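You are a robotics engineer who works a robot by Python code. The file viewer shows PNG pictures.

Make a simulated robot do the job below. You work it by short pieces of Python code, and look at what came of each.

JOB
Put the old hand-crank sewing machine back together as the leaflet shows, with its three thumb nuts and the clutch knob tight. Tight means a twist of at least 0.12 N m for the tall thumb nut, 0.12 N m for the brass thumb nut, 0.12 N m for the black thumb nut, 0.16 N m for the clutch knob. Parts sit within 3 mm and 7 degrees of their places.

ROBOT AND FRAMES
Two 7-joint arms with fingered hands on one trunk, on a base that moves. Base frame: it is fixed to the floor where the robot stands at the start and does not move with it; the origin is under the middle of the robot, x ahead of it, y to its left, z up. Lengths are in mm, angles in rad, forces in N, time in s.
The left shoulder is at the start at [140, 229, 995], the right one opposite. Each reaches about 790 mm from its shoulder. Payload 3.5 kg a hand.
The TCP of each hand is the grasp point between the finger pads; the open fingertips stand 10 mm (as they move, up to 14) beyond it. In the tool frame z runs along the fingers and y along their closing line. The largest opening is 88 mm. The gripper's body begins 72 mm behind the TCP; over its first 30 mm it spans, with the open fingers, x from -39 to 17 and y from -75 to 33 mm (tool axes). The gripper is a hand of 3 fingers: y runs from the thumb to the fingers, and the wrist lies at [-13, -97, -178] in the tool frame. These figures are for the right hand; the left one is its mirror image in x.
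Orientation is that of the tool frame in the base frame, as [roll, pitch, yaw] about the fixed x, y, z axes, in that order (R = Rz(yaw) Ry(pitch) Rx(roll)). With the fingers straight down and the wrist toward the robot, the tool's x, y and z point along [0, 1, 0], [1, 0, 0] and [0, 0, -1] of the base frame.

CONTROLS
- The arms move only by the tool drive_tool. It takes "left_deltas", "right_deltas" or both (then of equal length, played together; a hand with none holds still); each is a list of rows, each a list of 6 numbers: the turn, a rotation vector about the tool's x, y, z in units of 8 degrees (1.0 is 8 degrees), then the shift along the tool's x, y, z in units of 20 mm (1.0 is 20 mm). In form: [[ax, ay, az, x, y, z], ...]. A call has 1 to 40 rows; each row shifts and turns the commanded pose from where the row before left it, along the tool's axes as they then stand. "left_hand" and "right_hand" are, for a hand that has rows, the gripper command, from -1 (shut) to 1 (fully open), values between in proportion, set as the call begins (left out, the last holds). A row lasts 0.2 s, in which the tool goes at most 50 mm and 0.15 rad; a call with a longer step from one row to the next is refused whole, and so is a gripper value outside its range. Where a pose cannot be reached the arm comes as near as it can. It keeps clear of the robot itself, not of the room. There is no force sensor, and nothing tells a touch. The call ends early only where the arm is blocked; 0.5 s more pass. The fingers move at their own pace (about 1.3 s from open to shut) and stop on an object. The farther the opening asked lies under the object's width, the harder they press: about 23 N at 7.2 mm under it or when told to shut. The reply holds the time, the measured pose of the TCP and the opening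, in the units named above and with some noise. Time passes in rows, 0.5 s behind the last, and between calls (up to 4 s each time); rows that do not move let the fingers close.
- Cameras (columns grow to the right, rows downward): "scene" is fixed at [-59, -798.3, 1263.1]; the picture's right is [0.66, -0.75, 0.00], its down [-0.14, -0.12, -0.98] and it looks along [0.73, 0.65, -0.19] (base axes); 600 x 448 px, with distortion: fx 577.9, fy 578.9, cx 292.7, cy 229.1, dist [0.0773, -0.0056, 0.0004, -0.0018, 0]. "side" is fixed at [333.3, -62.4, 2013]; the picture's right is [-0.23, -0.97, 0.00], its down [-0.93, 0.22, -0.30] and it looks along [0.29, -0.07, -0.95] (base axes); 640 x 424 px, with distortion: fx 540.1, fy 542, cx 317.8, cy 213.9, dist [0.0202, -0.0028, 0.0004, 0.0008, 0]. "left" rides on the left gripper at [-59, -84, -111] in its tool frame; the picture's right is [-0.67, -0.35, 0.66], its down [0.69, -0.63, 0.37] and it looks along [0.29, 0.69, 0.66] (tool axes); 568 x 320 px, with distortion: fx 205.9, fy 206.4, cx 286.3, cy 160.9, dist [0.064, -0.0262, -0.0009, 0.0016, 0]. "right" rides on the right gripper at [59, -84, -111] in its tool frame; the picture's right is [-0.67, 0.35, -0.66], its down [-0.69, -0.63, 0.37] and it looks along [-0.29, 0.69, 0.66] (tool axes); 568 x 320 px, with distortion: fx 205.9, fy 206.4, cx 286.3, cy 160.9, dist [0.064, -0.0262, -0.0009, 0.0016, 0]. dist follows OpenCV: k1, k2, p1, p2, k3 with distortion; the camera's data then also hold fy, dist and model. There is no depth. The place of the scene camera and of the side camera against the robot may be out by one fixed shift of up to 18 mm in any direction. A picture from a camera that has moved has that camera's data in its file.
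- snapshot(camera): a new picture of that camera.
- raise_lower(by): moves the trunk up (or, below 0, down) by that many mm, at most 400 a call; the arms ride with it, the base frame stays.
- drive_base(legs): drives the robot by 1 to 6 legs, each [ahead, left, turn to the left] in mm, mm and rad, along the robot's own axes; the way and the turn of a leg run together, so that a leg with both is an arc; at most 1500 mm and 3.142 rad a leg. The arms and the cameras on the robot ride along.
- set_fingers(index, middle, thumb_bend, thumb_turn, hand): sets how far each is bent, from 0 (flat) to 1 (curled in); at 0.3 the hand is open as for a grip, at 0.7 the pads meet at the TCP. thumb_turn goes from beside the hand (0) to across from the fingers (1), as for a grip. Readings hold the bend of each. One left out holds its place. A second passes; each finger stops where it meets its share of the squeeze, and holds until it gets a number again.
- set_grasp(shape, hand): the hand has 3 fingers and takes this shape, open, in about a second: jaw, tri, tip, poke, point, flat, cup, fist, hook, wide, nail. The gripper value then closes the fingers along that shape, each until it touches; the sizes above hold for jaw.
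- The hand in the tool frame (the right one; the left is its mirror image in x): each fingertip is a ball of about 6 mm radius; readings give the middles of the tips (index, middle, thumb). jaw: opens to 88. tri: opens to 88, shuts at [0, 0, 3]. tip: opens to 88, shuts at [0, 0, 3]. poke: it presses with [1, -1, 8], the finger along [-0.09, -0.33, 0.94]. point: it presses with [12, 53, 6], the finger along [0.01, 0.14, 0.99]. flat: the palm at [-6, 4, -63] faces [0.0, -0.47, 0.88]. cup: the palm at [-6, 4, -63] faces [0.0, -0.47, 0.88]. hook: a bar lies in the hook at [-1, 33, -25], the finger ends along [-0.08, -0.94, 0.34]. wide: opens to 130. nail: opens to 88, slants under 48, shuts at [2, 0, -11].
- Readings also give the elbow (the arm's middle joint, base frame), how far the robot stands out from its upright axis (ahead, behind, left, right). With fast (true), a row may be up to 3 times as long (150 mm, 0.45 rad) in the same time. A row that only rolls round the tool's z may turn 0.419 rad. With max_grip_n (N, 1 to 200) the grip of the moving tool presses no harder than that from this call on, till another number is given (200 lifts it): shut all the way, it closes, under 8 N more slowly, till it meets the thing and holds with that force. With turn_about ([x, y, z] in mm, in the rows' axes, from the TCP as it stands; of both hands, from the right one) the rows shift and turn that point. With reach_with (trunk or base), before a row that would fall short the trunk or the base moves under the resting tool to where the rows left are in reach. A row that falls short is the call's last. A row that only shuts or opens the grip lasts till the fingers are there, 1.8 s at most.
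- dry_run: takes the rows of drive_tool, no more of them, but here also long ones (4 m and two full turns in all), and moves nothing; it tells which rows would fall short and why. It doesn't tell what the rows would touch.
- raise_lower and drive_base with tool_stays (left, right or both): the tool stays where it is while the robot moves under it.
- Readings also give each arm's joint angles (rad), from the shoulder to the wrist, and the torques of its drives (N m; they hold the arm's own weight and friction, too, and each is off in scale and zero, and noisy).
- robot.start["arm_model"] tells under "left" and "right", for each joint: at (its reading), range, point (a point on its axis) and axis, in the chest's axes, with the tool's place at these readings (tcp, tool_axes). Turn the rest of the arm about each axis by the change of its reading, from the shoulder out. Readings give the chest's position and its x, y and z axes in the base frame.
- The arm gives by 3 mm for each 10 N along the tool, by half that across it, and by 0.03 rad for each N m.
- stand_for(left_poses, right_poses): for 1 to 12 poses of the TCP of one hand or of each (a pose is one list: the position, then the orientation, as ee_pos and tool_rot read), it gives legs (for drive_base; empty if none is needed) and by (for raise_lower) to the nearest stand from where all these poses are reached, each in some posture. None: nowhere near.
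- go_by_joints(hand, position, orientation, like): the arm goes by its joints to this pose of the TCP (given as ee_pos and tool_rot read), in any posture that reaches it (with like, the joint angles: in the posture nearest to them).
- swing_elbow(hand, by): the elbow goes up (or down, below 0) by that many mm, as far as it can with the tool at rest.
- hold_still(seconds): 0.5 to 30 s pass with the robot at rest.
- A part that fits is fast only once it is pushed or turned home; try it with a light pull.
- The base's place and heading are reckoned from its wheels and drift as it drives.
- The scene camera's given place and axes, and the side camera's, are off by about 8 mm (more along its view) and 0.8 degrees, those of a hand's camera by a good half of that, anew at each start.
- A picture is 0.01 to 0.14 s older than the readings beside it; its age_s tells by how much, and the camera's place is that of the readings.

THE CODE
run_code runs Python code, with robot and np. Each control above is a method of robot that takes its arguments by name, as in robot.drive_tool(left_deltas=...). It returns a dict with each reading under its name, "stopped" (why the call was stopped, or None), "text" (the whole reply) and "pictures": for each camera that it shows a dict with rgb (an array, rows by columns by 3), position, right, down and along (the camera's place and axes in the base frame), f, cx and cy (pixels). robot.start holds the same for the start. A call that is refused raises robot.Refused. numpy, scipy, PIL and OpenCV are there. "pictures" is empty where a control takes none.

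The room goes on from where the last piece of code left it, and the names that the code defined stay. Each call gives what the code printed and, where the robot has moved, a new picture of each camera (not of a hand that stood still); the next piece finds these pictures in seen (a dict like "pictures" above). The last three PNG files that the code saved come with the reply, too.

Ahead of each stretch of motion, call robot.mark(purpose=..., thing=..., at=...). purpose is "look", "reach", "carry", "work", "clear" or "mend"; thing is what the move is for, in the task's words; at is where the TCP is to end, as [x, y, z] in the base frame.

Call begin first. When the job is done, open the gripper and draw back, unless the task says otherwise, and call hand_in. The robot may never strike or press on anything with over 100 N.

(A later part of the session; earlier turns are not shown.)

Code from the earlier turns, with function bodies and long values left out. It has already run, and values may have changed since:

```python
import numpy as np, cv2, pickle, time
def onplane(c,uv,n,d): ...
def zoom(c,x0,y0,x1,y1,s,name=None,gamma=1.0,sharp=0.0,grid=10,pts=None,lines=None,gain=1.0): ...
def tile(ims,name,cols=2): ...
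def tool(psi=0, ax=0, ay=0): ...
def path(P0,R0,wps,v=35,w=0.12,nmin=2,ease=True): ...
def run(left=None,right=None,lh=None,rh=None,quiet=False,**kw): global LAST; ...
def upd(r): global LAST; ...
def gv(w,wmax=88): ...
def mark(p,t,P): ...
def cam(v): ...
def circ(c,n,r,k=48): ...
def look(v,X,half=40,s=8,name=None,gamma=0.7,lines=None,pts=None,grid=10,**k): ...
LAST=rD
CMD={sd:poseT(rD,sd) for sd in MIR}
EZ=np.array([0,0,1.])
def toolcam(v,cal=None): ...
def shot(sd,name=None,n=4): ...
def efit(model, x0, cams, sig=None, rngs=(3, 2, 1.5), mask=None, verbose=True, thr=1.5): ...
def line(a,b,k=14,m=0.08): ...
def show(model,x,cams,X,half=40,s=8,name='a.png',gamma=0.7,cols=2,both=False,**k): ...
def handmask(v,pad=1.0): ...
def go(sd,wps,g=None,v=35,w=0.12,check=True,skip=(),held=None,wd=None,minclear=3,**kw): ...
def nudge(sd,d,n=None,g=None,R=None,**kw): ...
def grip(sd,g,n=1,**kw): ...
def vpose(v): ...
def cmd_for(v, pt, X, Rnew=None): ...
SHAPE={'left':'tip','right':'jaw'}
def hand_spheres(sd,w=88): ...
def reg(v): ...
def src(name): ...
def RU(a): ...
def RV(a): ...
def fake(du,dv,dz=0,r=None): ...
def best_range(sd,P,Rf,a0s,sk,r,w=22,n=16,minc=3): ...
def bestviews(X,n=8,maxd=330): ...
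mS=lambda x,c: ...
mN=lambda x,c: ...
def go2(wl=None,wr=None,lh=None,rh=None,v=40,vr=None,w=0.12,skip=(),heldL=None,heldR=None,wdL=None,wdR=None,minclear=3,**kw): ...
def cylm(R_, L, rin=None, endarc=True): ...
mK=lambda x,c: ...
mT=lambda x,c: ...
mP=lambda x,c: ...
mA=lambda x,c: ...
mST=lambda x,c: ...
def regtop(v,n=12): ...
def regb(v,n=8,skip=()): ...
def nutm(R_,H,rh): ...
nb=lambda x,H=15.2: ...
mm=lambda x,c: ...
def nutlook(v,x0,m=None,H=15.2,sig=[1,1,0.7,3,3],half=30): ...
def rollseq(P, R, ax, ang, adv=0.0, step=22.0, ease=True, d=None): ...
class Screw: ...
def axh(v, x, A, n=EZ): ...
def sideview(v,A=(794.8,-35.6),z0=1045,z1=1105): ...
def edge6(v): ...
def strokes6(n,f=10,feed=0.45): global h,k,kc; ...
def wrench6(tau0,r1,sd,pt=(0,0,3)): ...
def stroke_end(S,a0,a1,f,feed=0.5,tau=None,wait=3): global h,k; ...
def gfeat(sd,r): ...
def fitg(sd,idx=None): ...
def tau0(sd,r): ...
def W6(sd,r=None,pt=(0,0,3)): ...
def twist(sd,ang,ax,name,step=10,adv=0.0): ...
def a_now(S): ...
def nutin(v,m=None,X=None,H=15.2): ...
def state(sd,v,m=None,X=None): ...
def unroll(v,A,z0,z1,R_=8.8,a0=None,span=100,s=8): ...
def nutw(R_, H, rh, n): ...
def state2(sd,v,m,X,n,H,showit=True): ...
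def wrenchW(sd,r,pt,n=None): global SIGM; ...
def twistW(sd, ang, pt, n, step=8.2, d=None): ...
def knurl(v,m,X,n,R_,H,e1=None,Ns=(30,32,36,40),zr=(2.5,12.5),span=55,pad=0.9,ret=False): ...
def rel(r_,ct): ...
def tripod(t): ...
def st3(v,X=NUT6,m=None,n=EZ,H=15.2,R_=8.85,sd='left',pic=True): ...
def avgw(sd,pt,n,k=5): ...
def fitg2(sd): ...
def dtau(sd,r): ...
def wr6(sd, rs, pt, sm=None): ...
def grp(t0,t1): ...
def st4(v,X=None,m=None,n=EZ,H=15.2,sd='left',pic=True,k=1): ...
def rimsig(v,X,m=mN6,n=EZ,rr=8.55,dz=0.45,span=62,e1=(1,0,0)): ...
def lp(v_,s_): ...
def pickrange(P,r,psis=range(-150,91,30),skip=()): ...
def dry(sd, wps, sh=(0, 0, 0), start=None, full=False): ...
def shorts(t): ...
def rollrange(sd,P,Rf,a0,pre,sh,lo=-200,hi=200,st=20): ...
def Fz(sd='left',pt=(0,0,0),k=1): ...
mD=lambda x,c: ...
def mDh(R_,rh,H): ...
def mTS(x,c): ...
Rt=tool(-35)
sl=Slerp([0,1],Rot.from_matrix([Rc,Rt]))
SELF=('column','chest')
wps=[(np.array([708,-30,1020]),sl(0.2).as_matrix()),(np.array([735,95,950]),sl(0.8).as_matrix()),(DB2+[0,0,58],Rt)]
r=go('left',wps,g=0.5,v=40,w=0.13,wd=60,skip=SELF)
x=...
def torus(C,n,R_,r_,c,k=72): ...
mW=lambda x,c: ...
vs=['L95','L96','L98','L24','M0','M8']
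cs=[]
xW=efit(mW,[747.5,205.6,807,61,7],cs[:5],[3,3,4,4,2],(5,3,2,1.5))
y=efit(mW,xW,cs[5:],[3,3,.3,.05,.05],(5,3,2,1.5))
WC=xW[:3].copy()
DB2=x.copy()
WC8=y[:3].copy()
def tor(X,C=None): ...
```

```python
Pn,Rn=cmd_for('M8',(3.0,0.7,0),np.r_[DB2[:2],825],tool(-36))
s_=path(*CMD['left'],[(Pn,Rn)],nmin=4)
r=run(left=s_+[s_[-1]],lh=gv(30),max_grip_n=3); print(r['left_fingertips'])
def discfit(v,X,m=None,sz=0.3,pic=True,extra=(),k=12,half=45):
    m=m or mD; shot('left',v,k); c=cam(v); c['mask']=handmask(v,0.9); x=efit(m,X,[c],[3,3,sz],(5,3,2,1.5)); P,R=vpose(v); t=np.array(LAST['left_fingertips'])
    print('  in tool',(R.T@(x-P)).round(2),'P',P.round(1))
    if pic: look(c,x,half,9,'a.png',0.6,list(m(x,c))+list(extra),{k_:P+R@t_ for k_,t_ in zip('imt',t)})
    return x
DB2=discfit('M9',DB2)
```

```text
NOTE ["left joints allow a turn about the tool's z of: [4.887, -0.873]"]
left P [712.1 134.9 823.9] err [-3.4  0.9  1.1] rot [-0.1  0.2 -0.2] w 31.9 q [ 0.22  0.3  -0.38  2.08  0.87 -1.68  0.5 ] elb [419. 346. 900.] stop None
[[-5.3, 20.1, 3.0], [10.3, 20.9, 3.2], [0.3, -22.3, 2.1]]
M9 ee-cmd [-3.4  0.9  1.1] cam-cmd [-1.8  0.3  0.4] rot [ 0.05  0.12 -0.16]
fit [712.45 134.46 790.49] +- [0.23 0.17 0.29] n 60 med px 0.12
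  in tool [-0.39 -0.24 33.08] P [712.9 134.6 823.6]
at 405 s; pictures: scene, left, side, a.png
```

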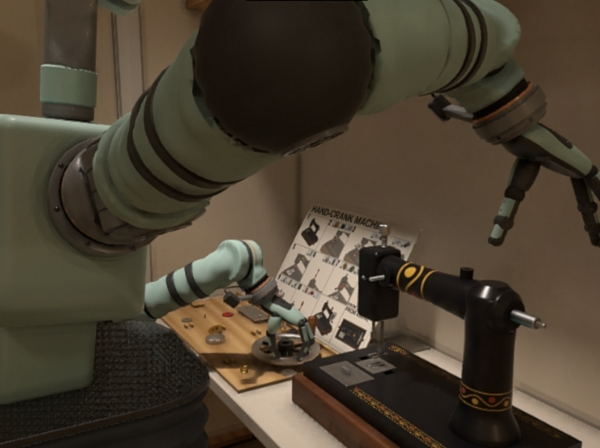

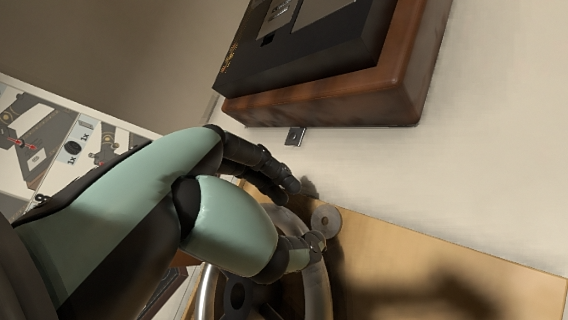

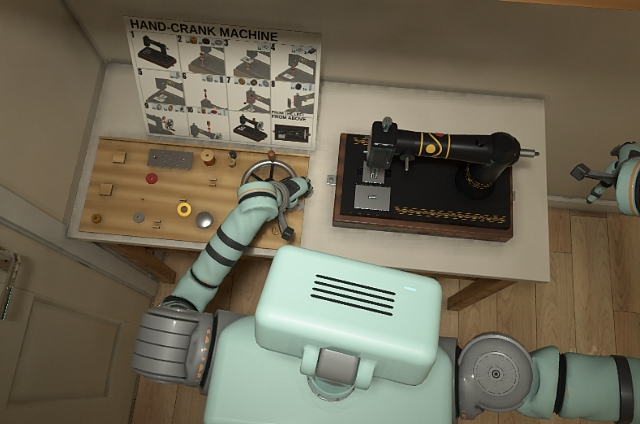

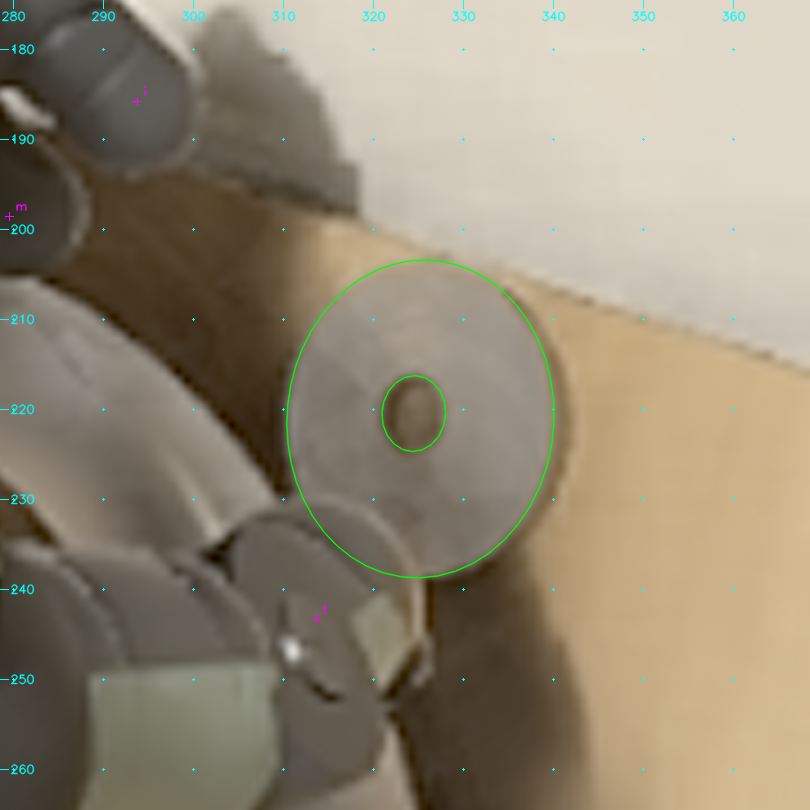

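```python
Pn,Rn=cmd_for('M9',(3.0,0.7,0),np.r_[DB2[:2],801],tool(-36)); P,R=CMD['left']
r=run(left=[(np.r_[Pn[:2],P[2]-3],Rn),(Pn+[0,0,11],Rn),(Pn+[0,0,3],Rn),(Pn,Rn)]); print(r['left_fingertips'],Fz())
DB2=discfit('M10',DB2)
```

```text
NOTE ["left joints allow a turn about the tool's z of: [4.712, -0.873]"]
left P [712.8 130.7 801.9] err [ 0.1 -1.2  1.6] rot [0.1 0.3 0. ] w 29.8 q [ 0.2   0.3  -0.4   2.02  0.81 -1.58  0.46] elb [413. 349. 894.] stop None
[[-4.3, 20.4, 2.7], [10.3, 20.9, 3.2], [-0.5, -20.5, 2.0]] [ 0.2 -0.  -0.4]
M10 ee-cmd [ 0.1 -1.2  1.6] cam-cmd [-0.3  0.3  1.1] rot [0.22 0.27 0.05]
fit [713.42 133.69 790.56] +- [0.28 0.16 0.29] n 49 med px 0.13
  in tool [ 2.29 -0.63 11.05] P [712.6 131.4 801.6]
at 406 s; pictures: scene, left, side, a.png
```

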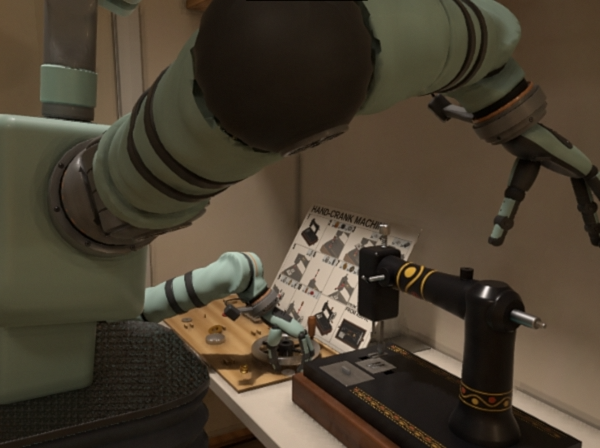

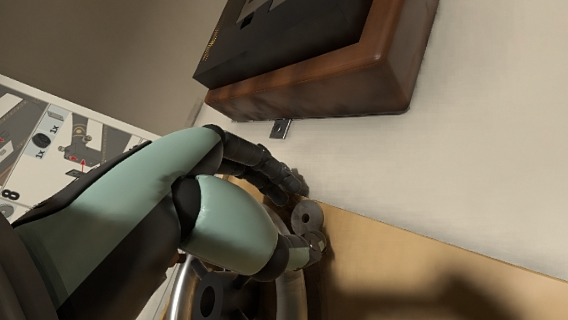

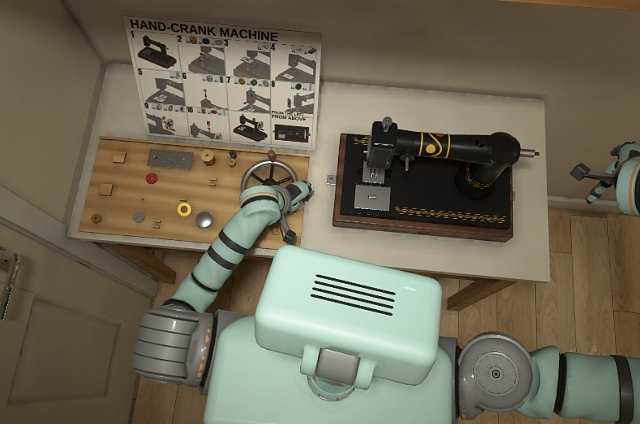

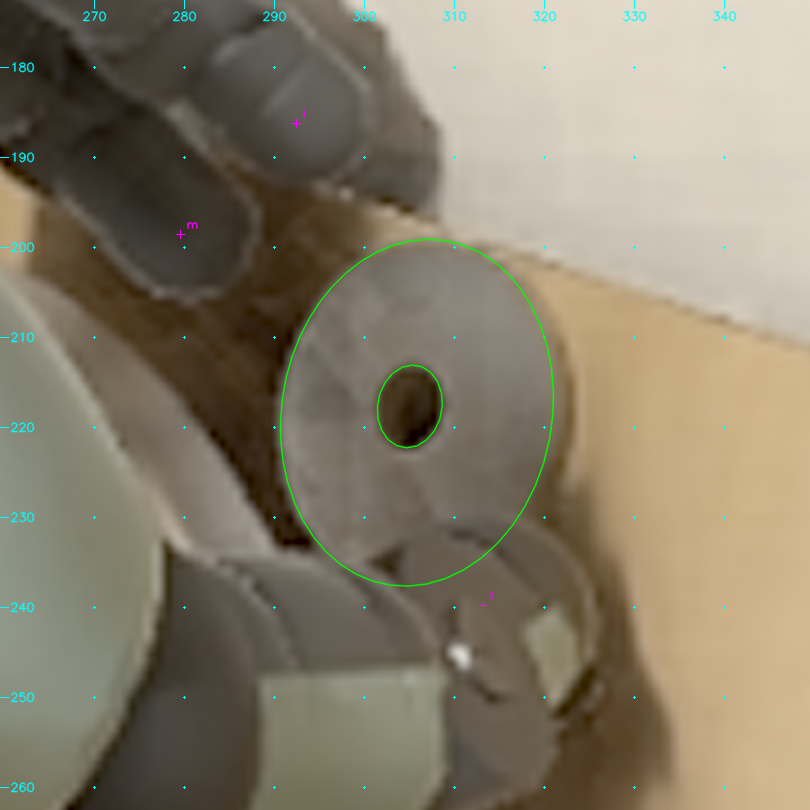

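```python
P,R=CMD['left']
nudge('left',R@np.array([0.4,-1.1,6.2]),n=2,quiet=True); print(Fz(pt=(0,0,9)))
DB2=discfit('M11',DB2,sz=1.0)
```

```text
NOTE ["left joints allow a turn about the tool's z of: [4.712, -0.873]"]
[ 0.7 -0.9  6.5]
M11 ee-cmd [-1.7 -2.   3.8] cam-cmd [-1.   0.2  3.1] rot [ 0.04  0.03 -0.11]
fit [712.08 133.93 790.82] +- [0.69 0.16 0.81] n 48 med px 0.12
  in tool [ 2.43 -0.1   6.71] P [710.7 131.9 797.5]
at 407 s; pictures: scene, left, side, a.png
```

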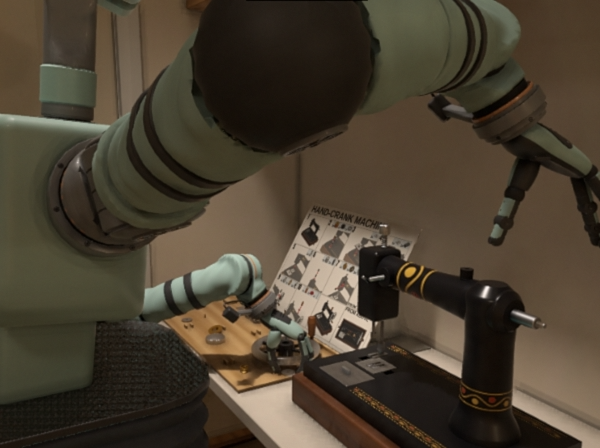

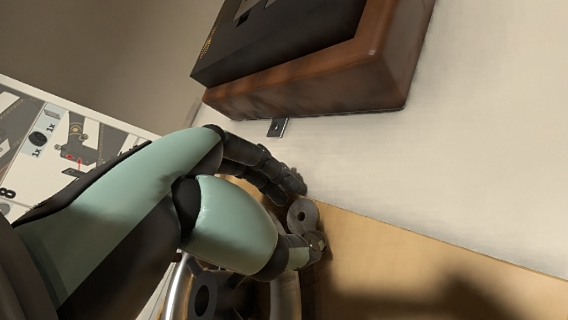

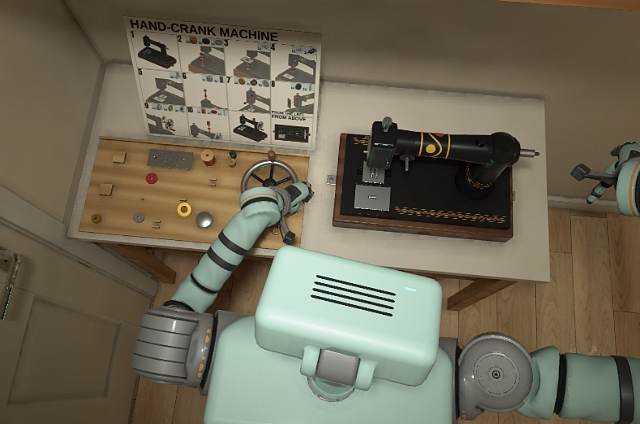

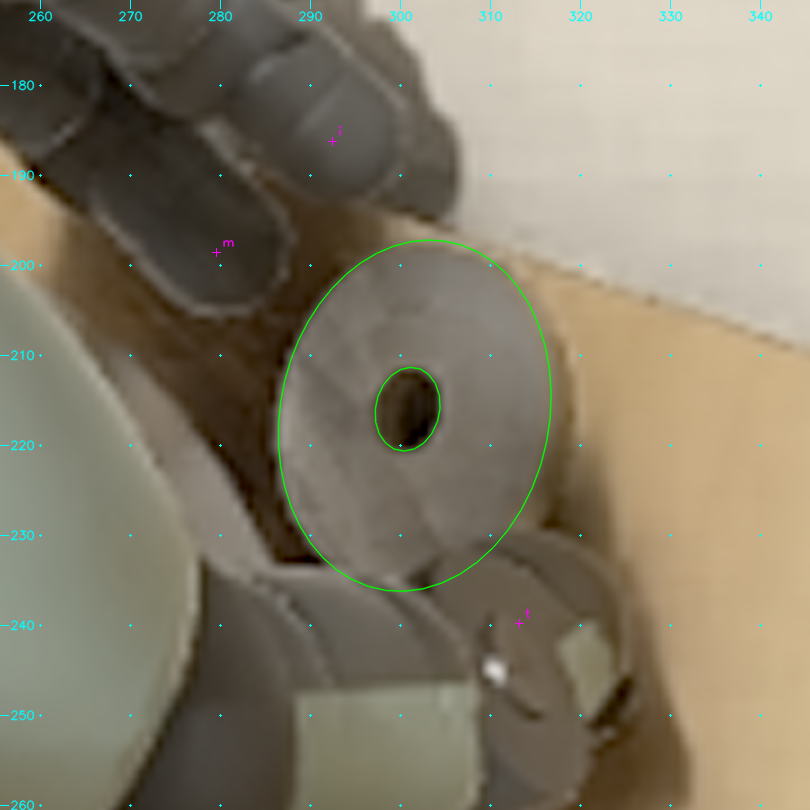

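```python
r=grip('left',-1,1,max_grip_n=3,quiet=True); print(r['left_width'],r['clock'],Fz(pt=(0,0,9)))
x=discfit('M12',DB2,sz=1.0)
```

```text
NOTE ["left joints allow a turn about the tool's z of: [4.712, -0.873]"]
tips [[-4.7, 16.9, 5.0], [10.1, 14.5, 3.0], [0.1, -20.4, 3.0]] [0.59, 0.63, 0.59, 1.0]
20.3 407.3 [-2.2  0.9  9.3]
M12 ee-cmd [-1.8 -1.9  4. ] cam-cmd [-0.9 -1.2  2.3] rot [ 0.16  0.35 -0.09]
fit [710.96 133.72 790.79] +- [0.72 0.16 0.86] n 44 med px 0.13
  in tool [ 2.13 -1.24  6.46] P [710.7 131.3 797.2]
at 407 s; pictures: scene, left, side, a.png
```

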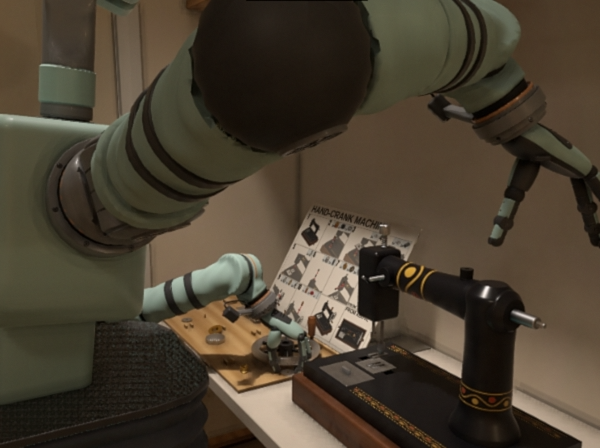

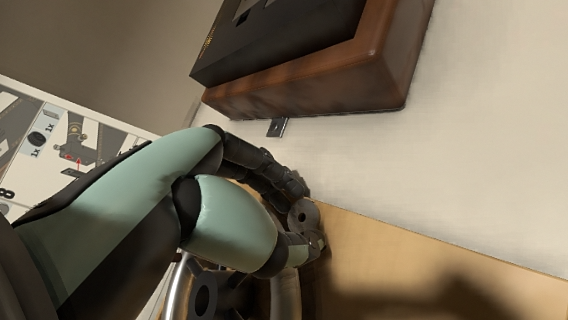

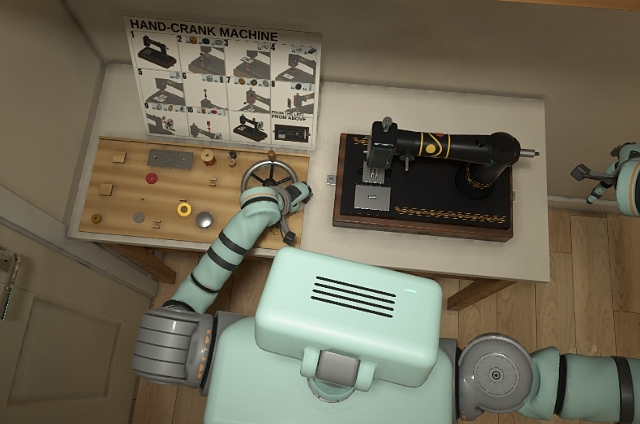

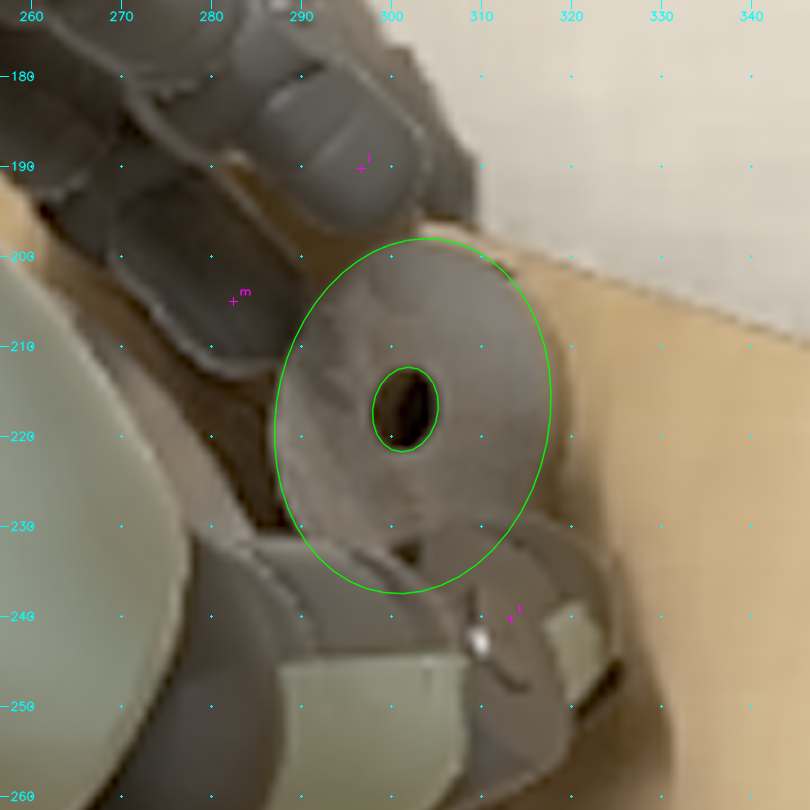

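```python
r=nudge('left',[0,0,3.0],n=1,quiet=True,max_grip_n=2); r=upd(robot.hold_still(seconds=0.5)); print(r['left_width'],r['left_fingertips'],Fz(pt=(0,0,9)))
x=discfit('M13',x,sz=1.0)
```

```text
NOTE ["left joints allow a turn about the tool's z of: [4.712, -0.873]"]
13.5 [[-5.3, 11.9, 2.5], [10.3, 10.2, 4.5], [0.3, -14.3, 2.9]] [-0.2  0.1  2.5]
M13 ee-cmd [-0.4 -0.2  1.8] cam-cmd [-0.7 -0.3  1.6] rot [ 0.22  0.24 -0.09]
fit [709.21 135.07 791.11] +- [0.78 0.26 0.93] n 40 med px 0.52
  in tool [ 0.65 -3.29  7.69] P [711.5 132.6 798.8]
at 408 s; pictures: scene, left, side, a.png
```

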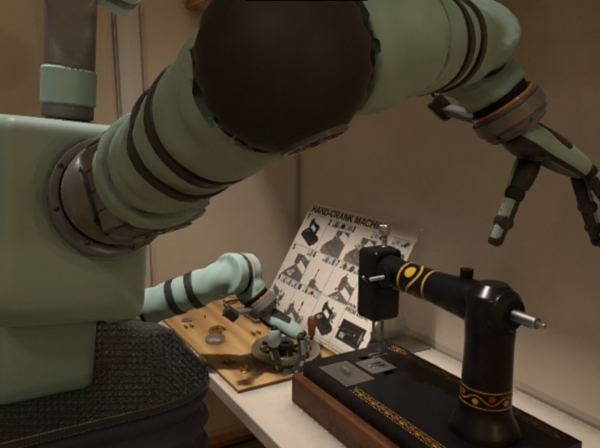

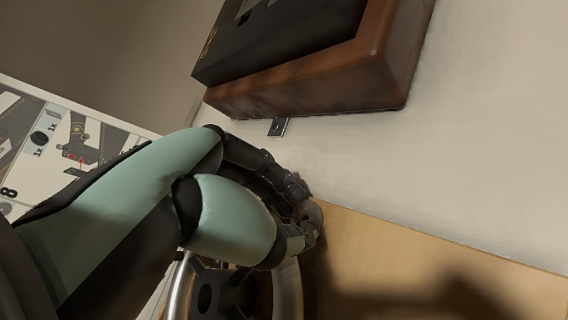

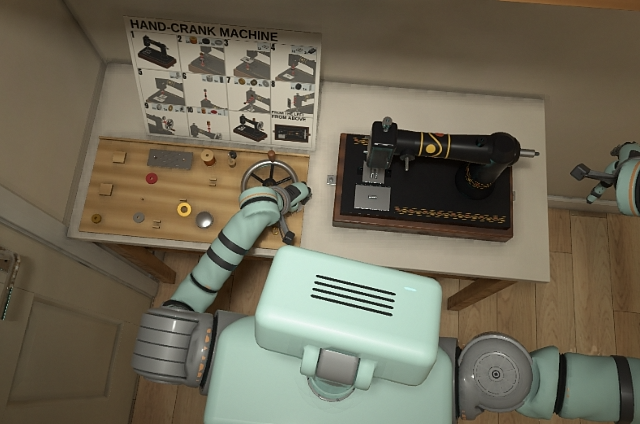

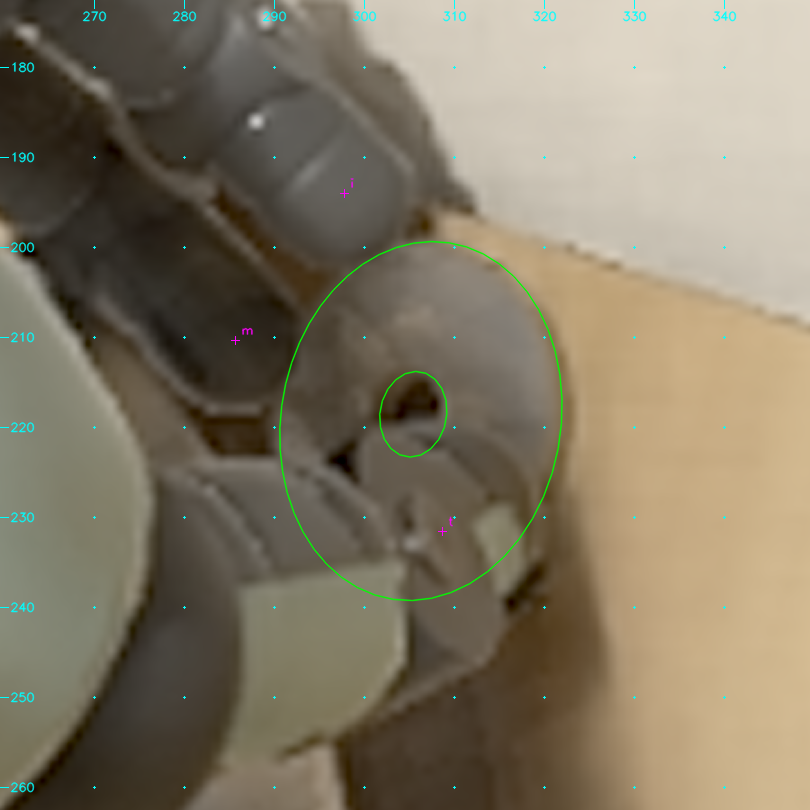

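```python
d=np.array([-0.96,0.2,0])*32
mark('mend','tension disc',vpose('M13')[0]+d)
nudge('left',d+[0,0,-0.8],n=4,quiet=True); print(Fz(pt=(0,0,9)))
r=nudge('left',[0,0,34],n=3,g=gv(40),quiet=True)
upd(robot.set_grasp(shape='nail',hand='left')); SHAPE['left']='nail'
DB2=discfit('M14',np.r_[x[:2]+d[:2],790.5],half=70)
c=cam('M14'); zoom(c,0,0,568,320,3,'b.png',0.7,grid=50);
```

```text
NOTE ["left joints allow a turn about the tool's z of: [4.887, -0.873]"]
[ 1.4 -0.8  2.3]
NOTE ["left joints allow a turn about the tool's z of: [4.887, -0.873]"]
M14 ee-cmd [-1.6 -0.3  2.7] cam-cmd [-2.4  0.9  0.2] rot [0.19 0.18 0.02]
fit [678.17 140.59 790.55] +- [0.23 0.13 0.29] n 63 med px 0.11
  in tool [ 0.15 -1.5  41.2 ] P [679.3 139.5 831.7]
at 412 s; pictures: scene, left, side, a.png, b.png
```

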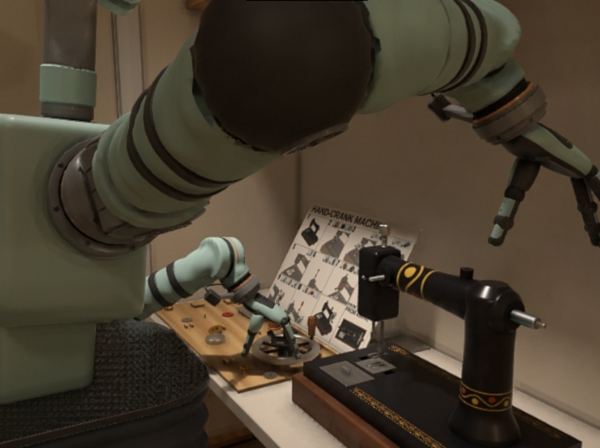

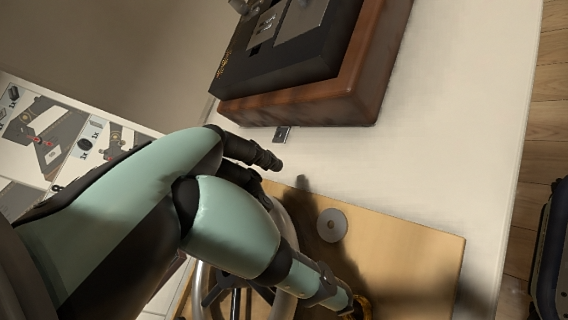

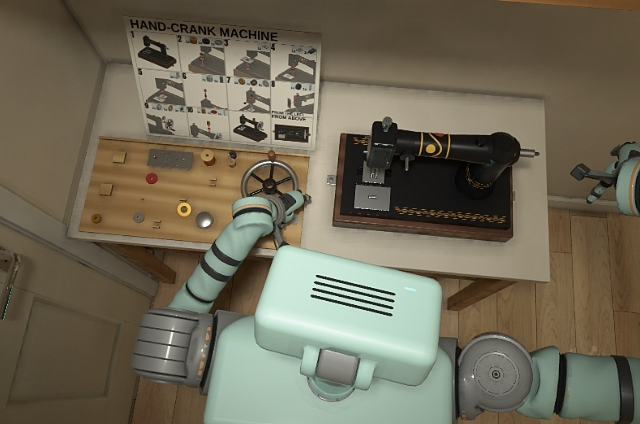

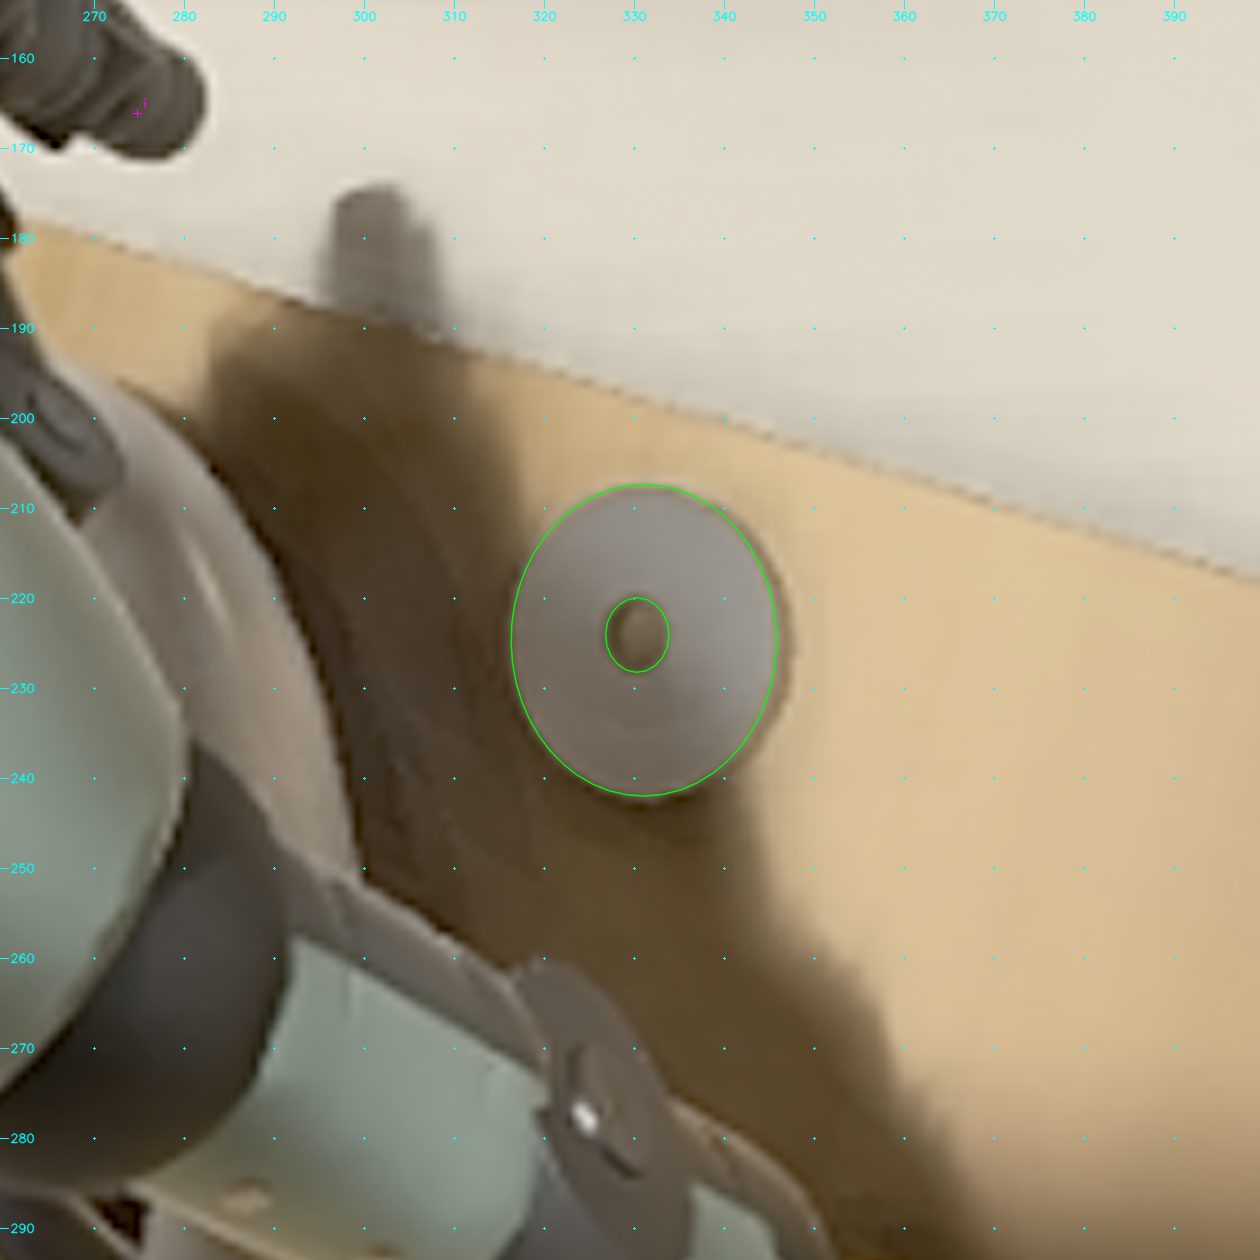

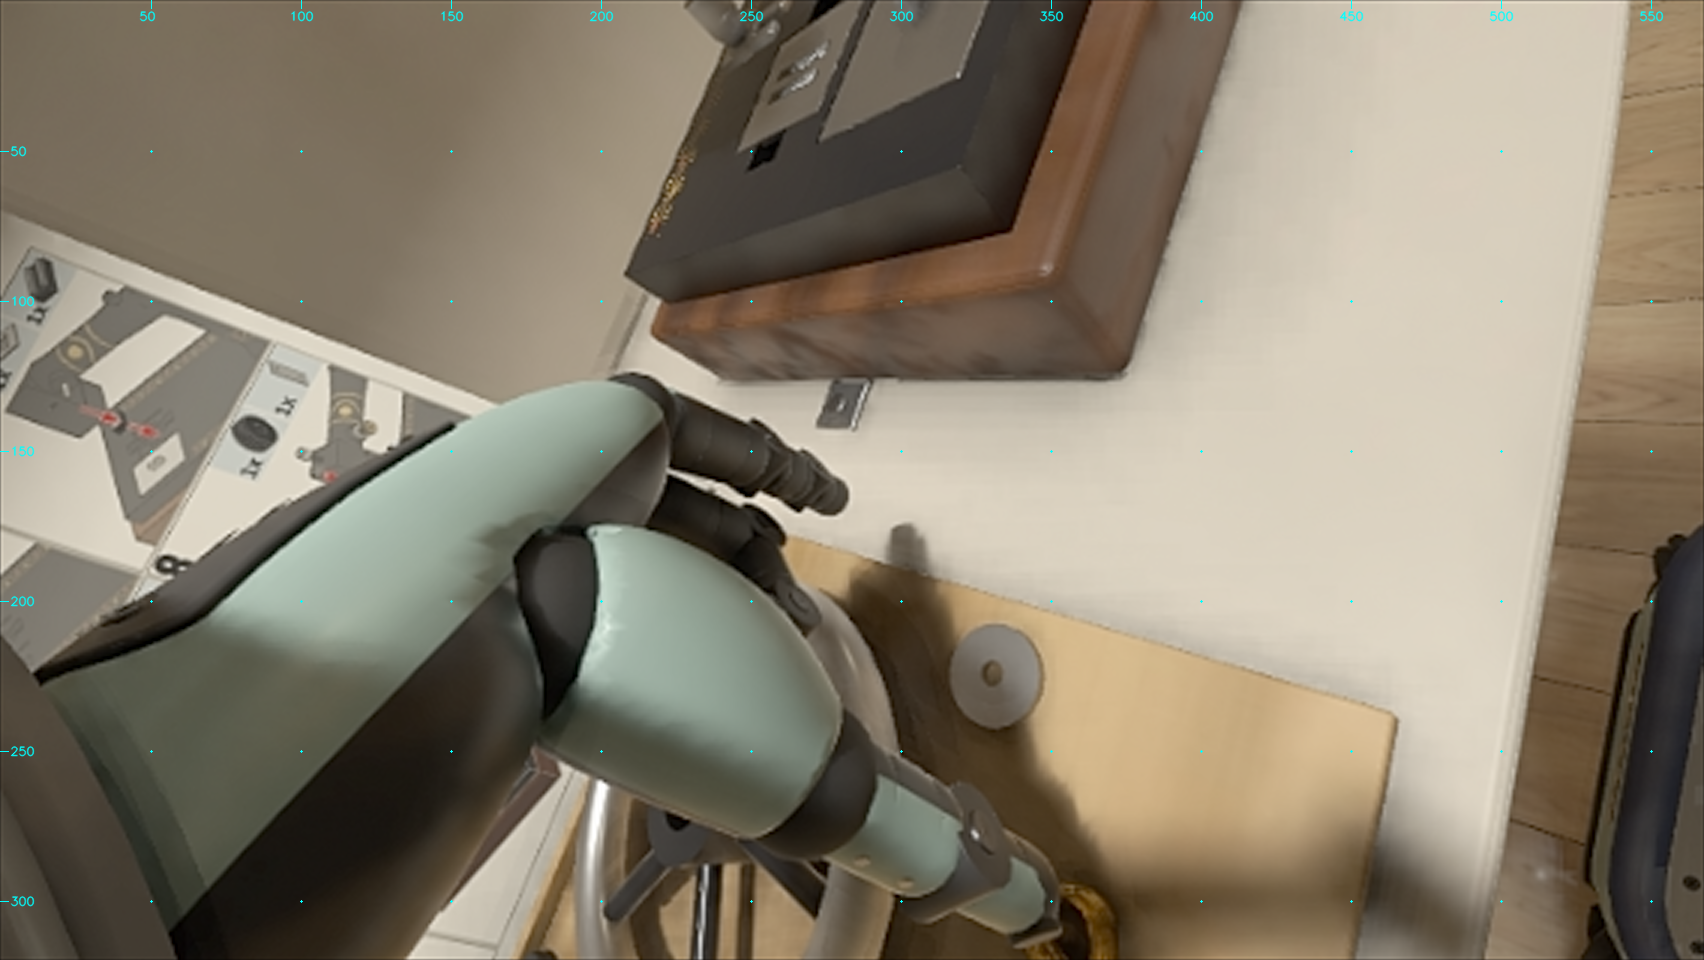

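```python
zoom(toolcam('M2'),215,130,345,320,5,'b.png',0.55,grid=10)
tc=toolcam('M2')
for nm,p in dict(hinge=(316,284),end=(325,298),mcp=(262,288),idip=(262,163),ipip=(243,148)).items(): print(nm,onplane(tc,np.array(p,float),[1,0,0],-6).round(1))
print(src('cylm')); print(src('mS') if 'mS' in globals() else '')
ims=[look(v,(636,208,793),45,5.2,None,0.7,sharp=0.5,grid=10) for v in ('L23','L24','M0','M2')]
tile(ims,'a.png',4)
```

```text
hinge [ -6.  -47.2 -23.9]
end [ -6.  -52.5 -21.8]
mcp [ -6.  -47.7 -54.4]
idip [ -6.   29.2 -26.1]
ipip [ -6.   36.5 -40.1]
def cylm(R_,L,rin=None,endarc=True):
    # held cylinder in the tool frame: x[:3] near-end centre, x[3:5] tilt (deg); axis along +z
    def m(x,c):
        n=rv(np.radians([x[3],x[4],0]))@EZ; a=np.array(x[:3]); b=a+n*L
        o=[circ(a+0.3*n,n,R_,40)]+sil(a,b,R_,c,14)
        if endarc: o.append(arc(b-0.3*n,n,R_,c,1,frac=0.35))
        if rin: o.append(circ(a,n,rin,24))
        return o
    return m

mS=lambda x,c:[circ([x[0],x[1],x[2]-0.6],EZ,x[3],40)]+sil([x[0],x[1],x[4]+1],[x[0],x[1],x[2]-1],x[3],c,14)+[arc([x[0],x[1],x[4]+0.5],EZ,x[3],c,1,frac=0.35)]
at 412 s; pictures: b.png, a.png
```

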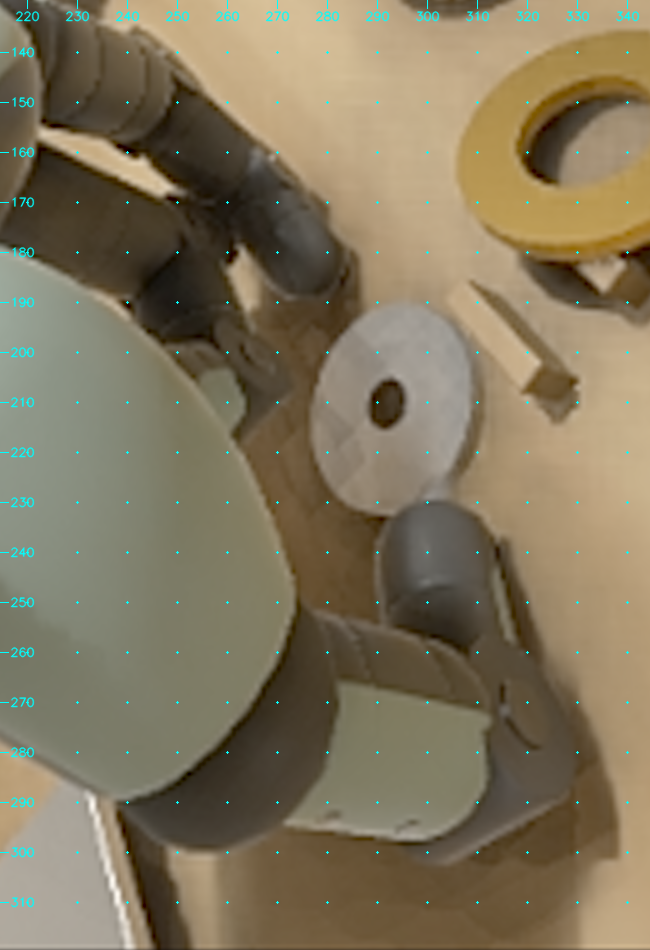

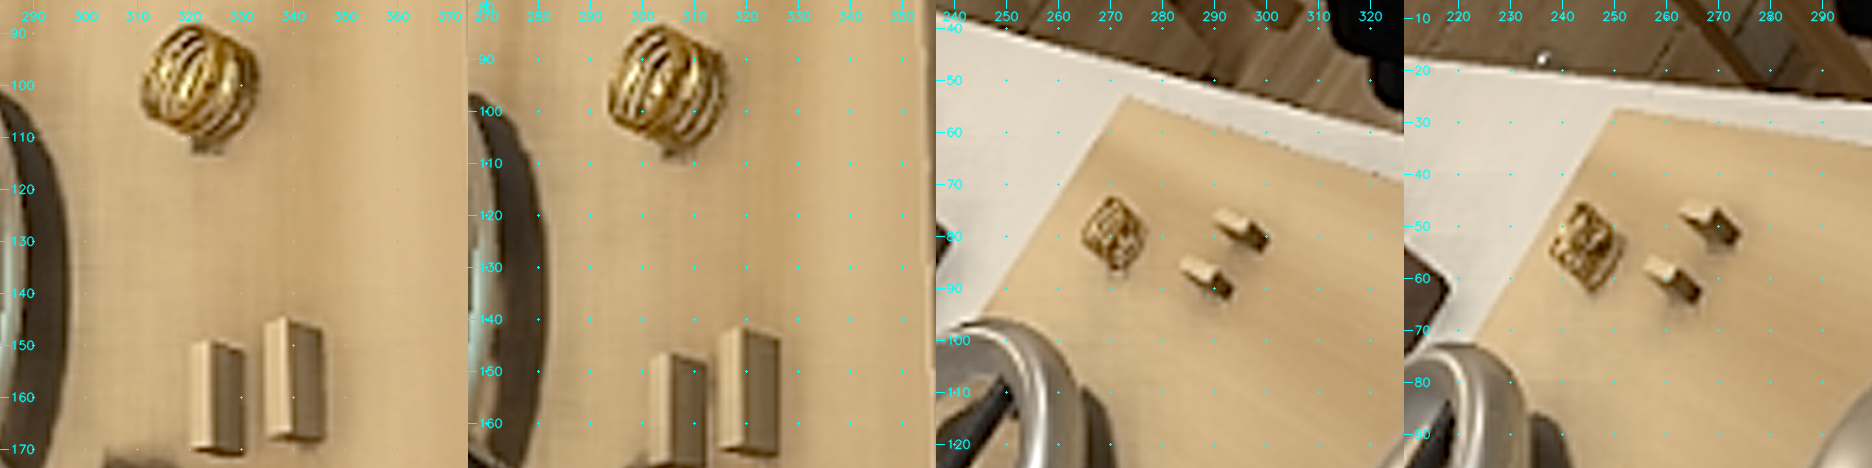

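```python
cs=[cam(v) for v in ('L23','L24','M0','M2')]
xSp=efit(mS,[642,183,802,8,788],cs,[3,3,3,1,0.5],(4,3,2,1.5))
def mCh(x,c):
    u,v,z,gap,L,W=x; o=[]
    for s_ in (-1,1):
        a,b=u+s_*gap/2-W/2,u+s_*gap/2+W/2
        o+=[line([a,v-L/2+1,z],[a,v+L/2-1,z],12),line([b,v-L/2+1,z],[b,v+L/2-1,z],12),line([a+.5,v-L/2,z],[b-.5,v-L/2,z],4),line([a+.5,v+L/2,z],[b-.5,v+L/2,z],4)]
        if c['position'][0]<u-30: o.append(line([a,v-L/2+1,788],[a,v+L/2-1,788],12))
    return o
xCh=efit(mCh,[634,232,795,14.3,16,3.7],cs,[3,3,2,1,1,0.5],(3,2,1.5))
ims=[look(c,(636,208,793),45,5.2,None,0.7,list(mS(xSp,c))+mCh(xCh,c)) for c in cs]
tile(ims,'a.png',4)
```

```text
fit [642.97 182.07 799.81   7.74 788.09] +- [0.14 0.17 0.19 0.09 0.2 ] n 367 med px 0.27
fit [634.13 232.4  795.45  13.83  16.43   3.56] +- [0.09 0.2  0.12 0.17 0.36 0.16] n 295 med px 0.23
at 412 s; pictures: a.png
```

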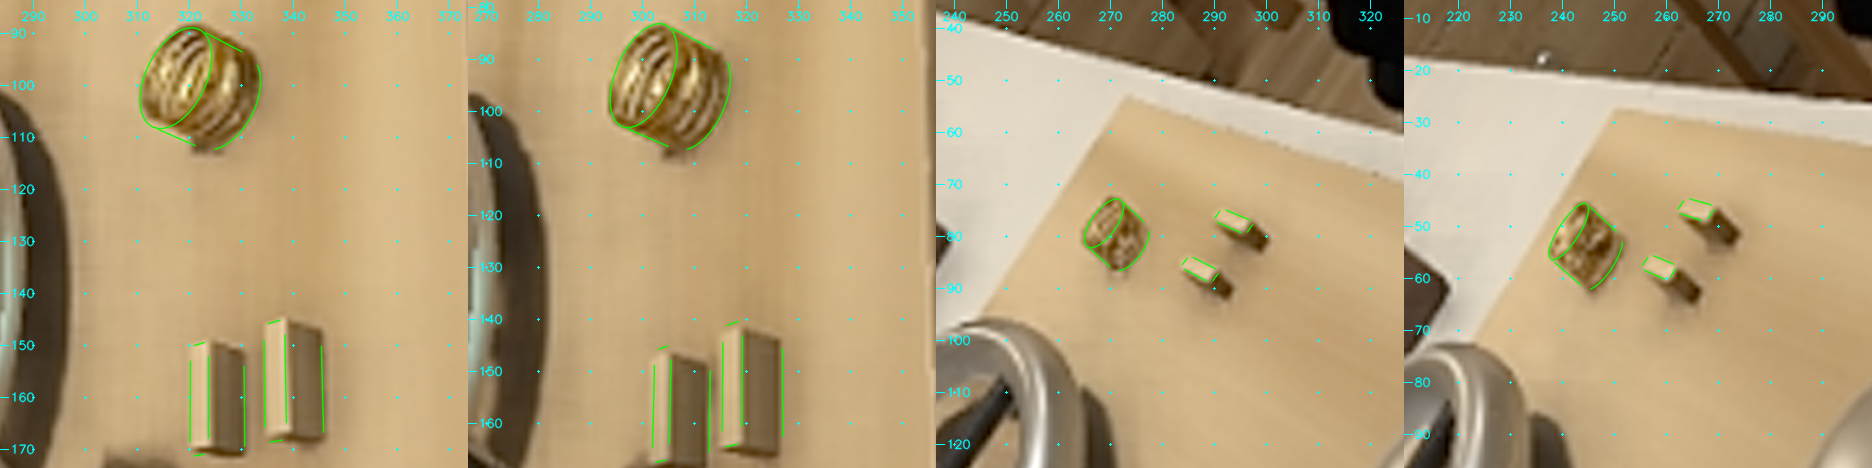

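```python
SPB=xSp[:3].copy(); CH1=xCh[:3].copy()
Pn,Rn=cmd_for('M14',(0,-0.8,0),np.r_[DB2[:2],797],tool(-24))
s_=path(*CMD['left'],[(Pn,Rn)],nmin=5); s_=[s_[0]]*1+s_
r=run(left=s_,lh=gv(34),max_grip_n=5); print(r['left_fingertips'],Fz())
DB2=discfit('M15',DB2,half=60)
```

```text
NOTE ["left joints allow a turn about the tool's z of: [5.061, -0.698]"]
left P [678.7 141.3 798.5] err [-2.2  1.3  3. ] rot [-0.  -0.1 -0.5] w 37.2 q [ 0.05  0.24 -0.43  2.14  0.6  -1.6   0.62] elb [361. 335. 884.] stop None
[[-0.5, 22.3, -11.0], [8.5, -3.0, -39.1], [-0.2, -27.2, -10.8]] [ 0.5 -0.1 -0.3]
M15 ee-cmd [-2.2  1.3  3. ] cam-cmd [-2.4  0.7  2.1] rot [ 0.04 -0.05 -0.29]
fit [677.99 141.67 790.61] +- [0.26 0.14 0.29] n 59 med px 0.12
  in tool [ 0.39 -0.85  7.45] P [678.6 141.  798.1]
at 413 s; pictures: scene, left, side, a.png
```

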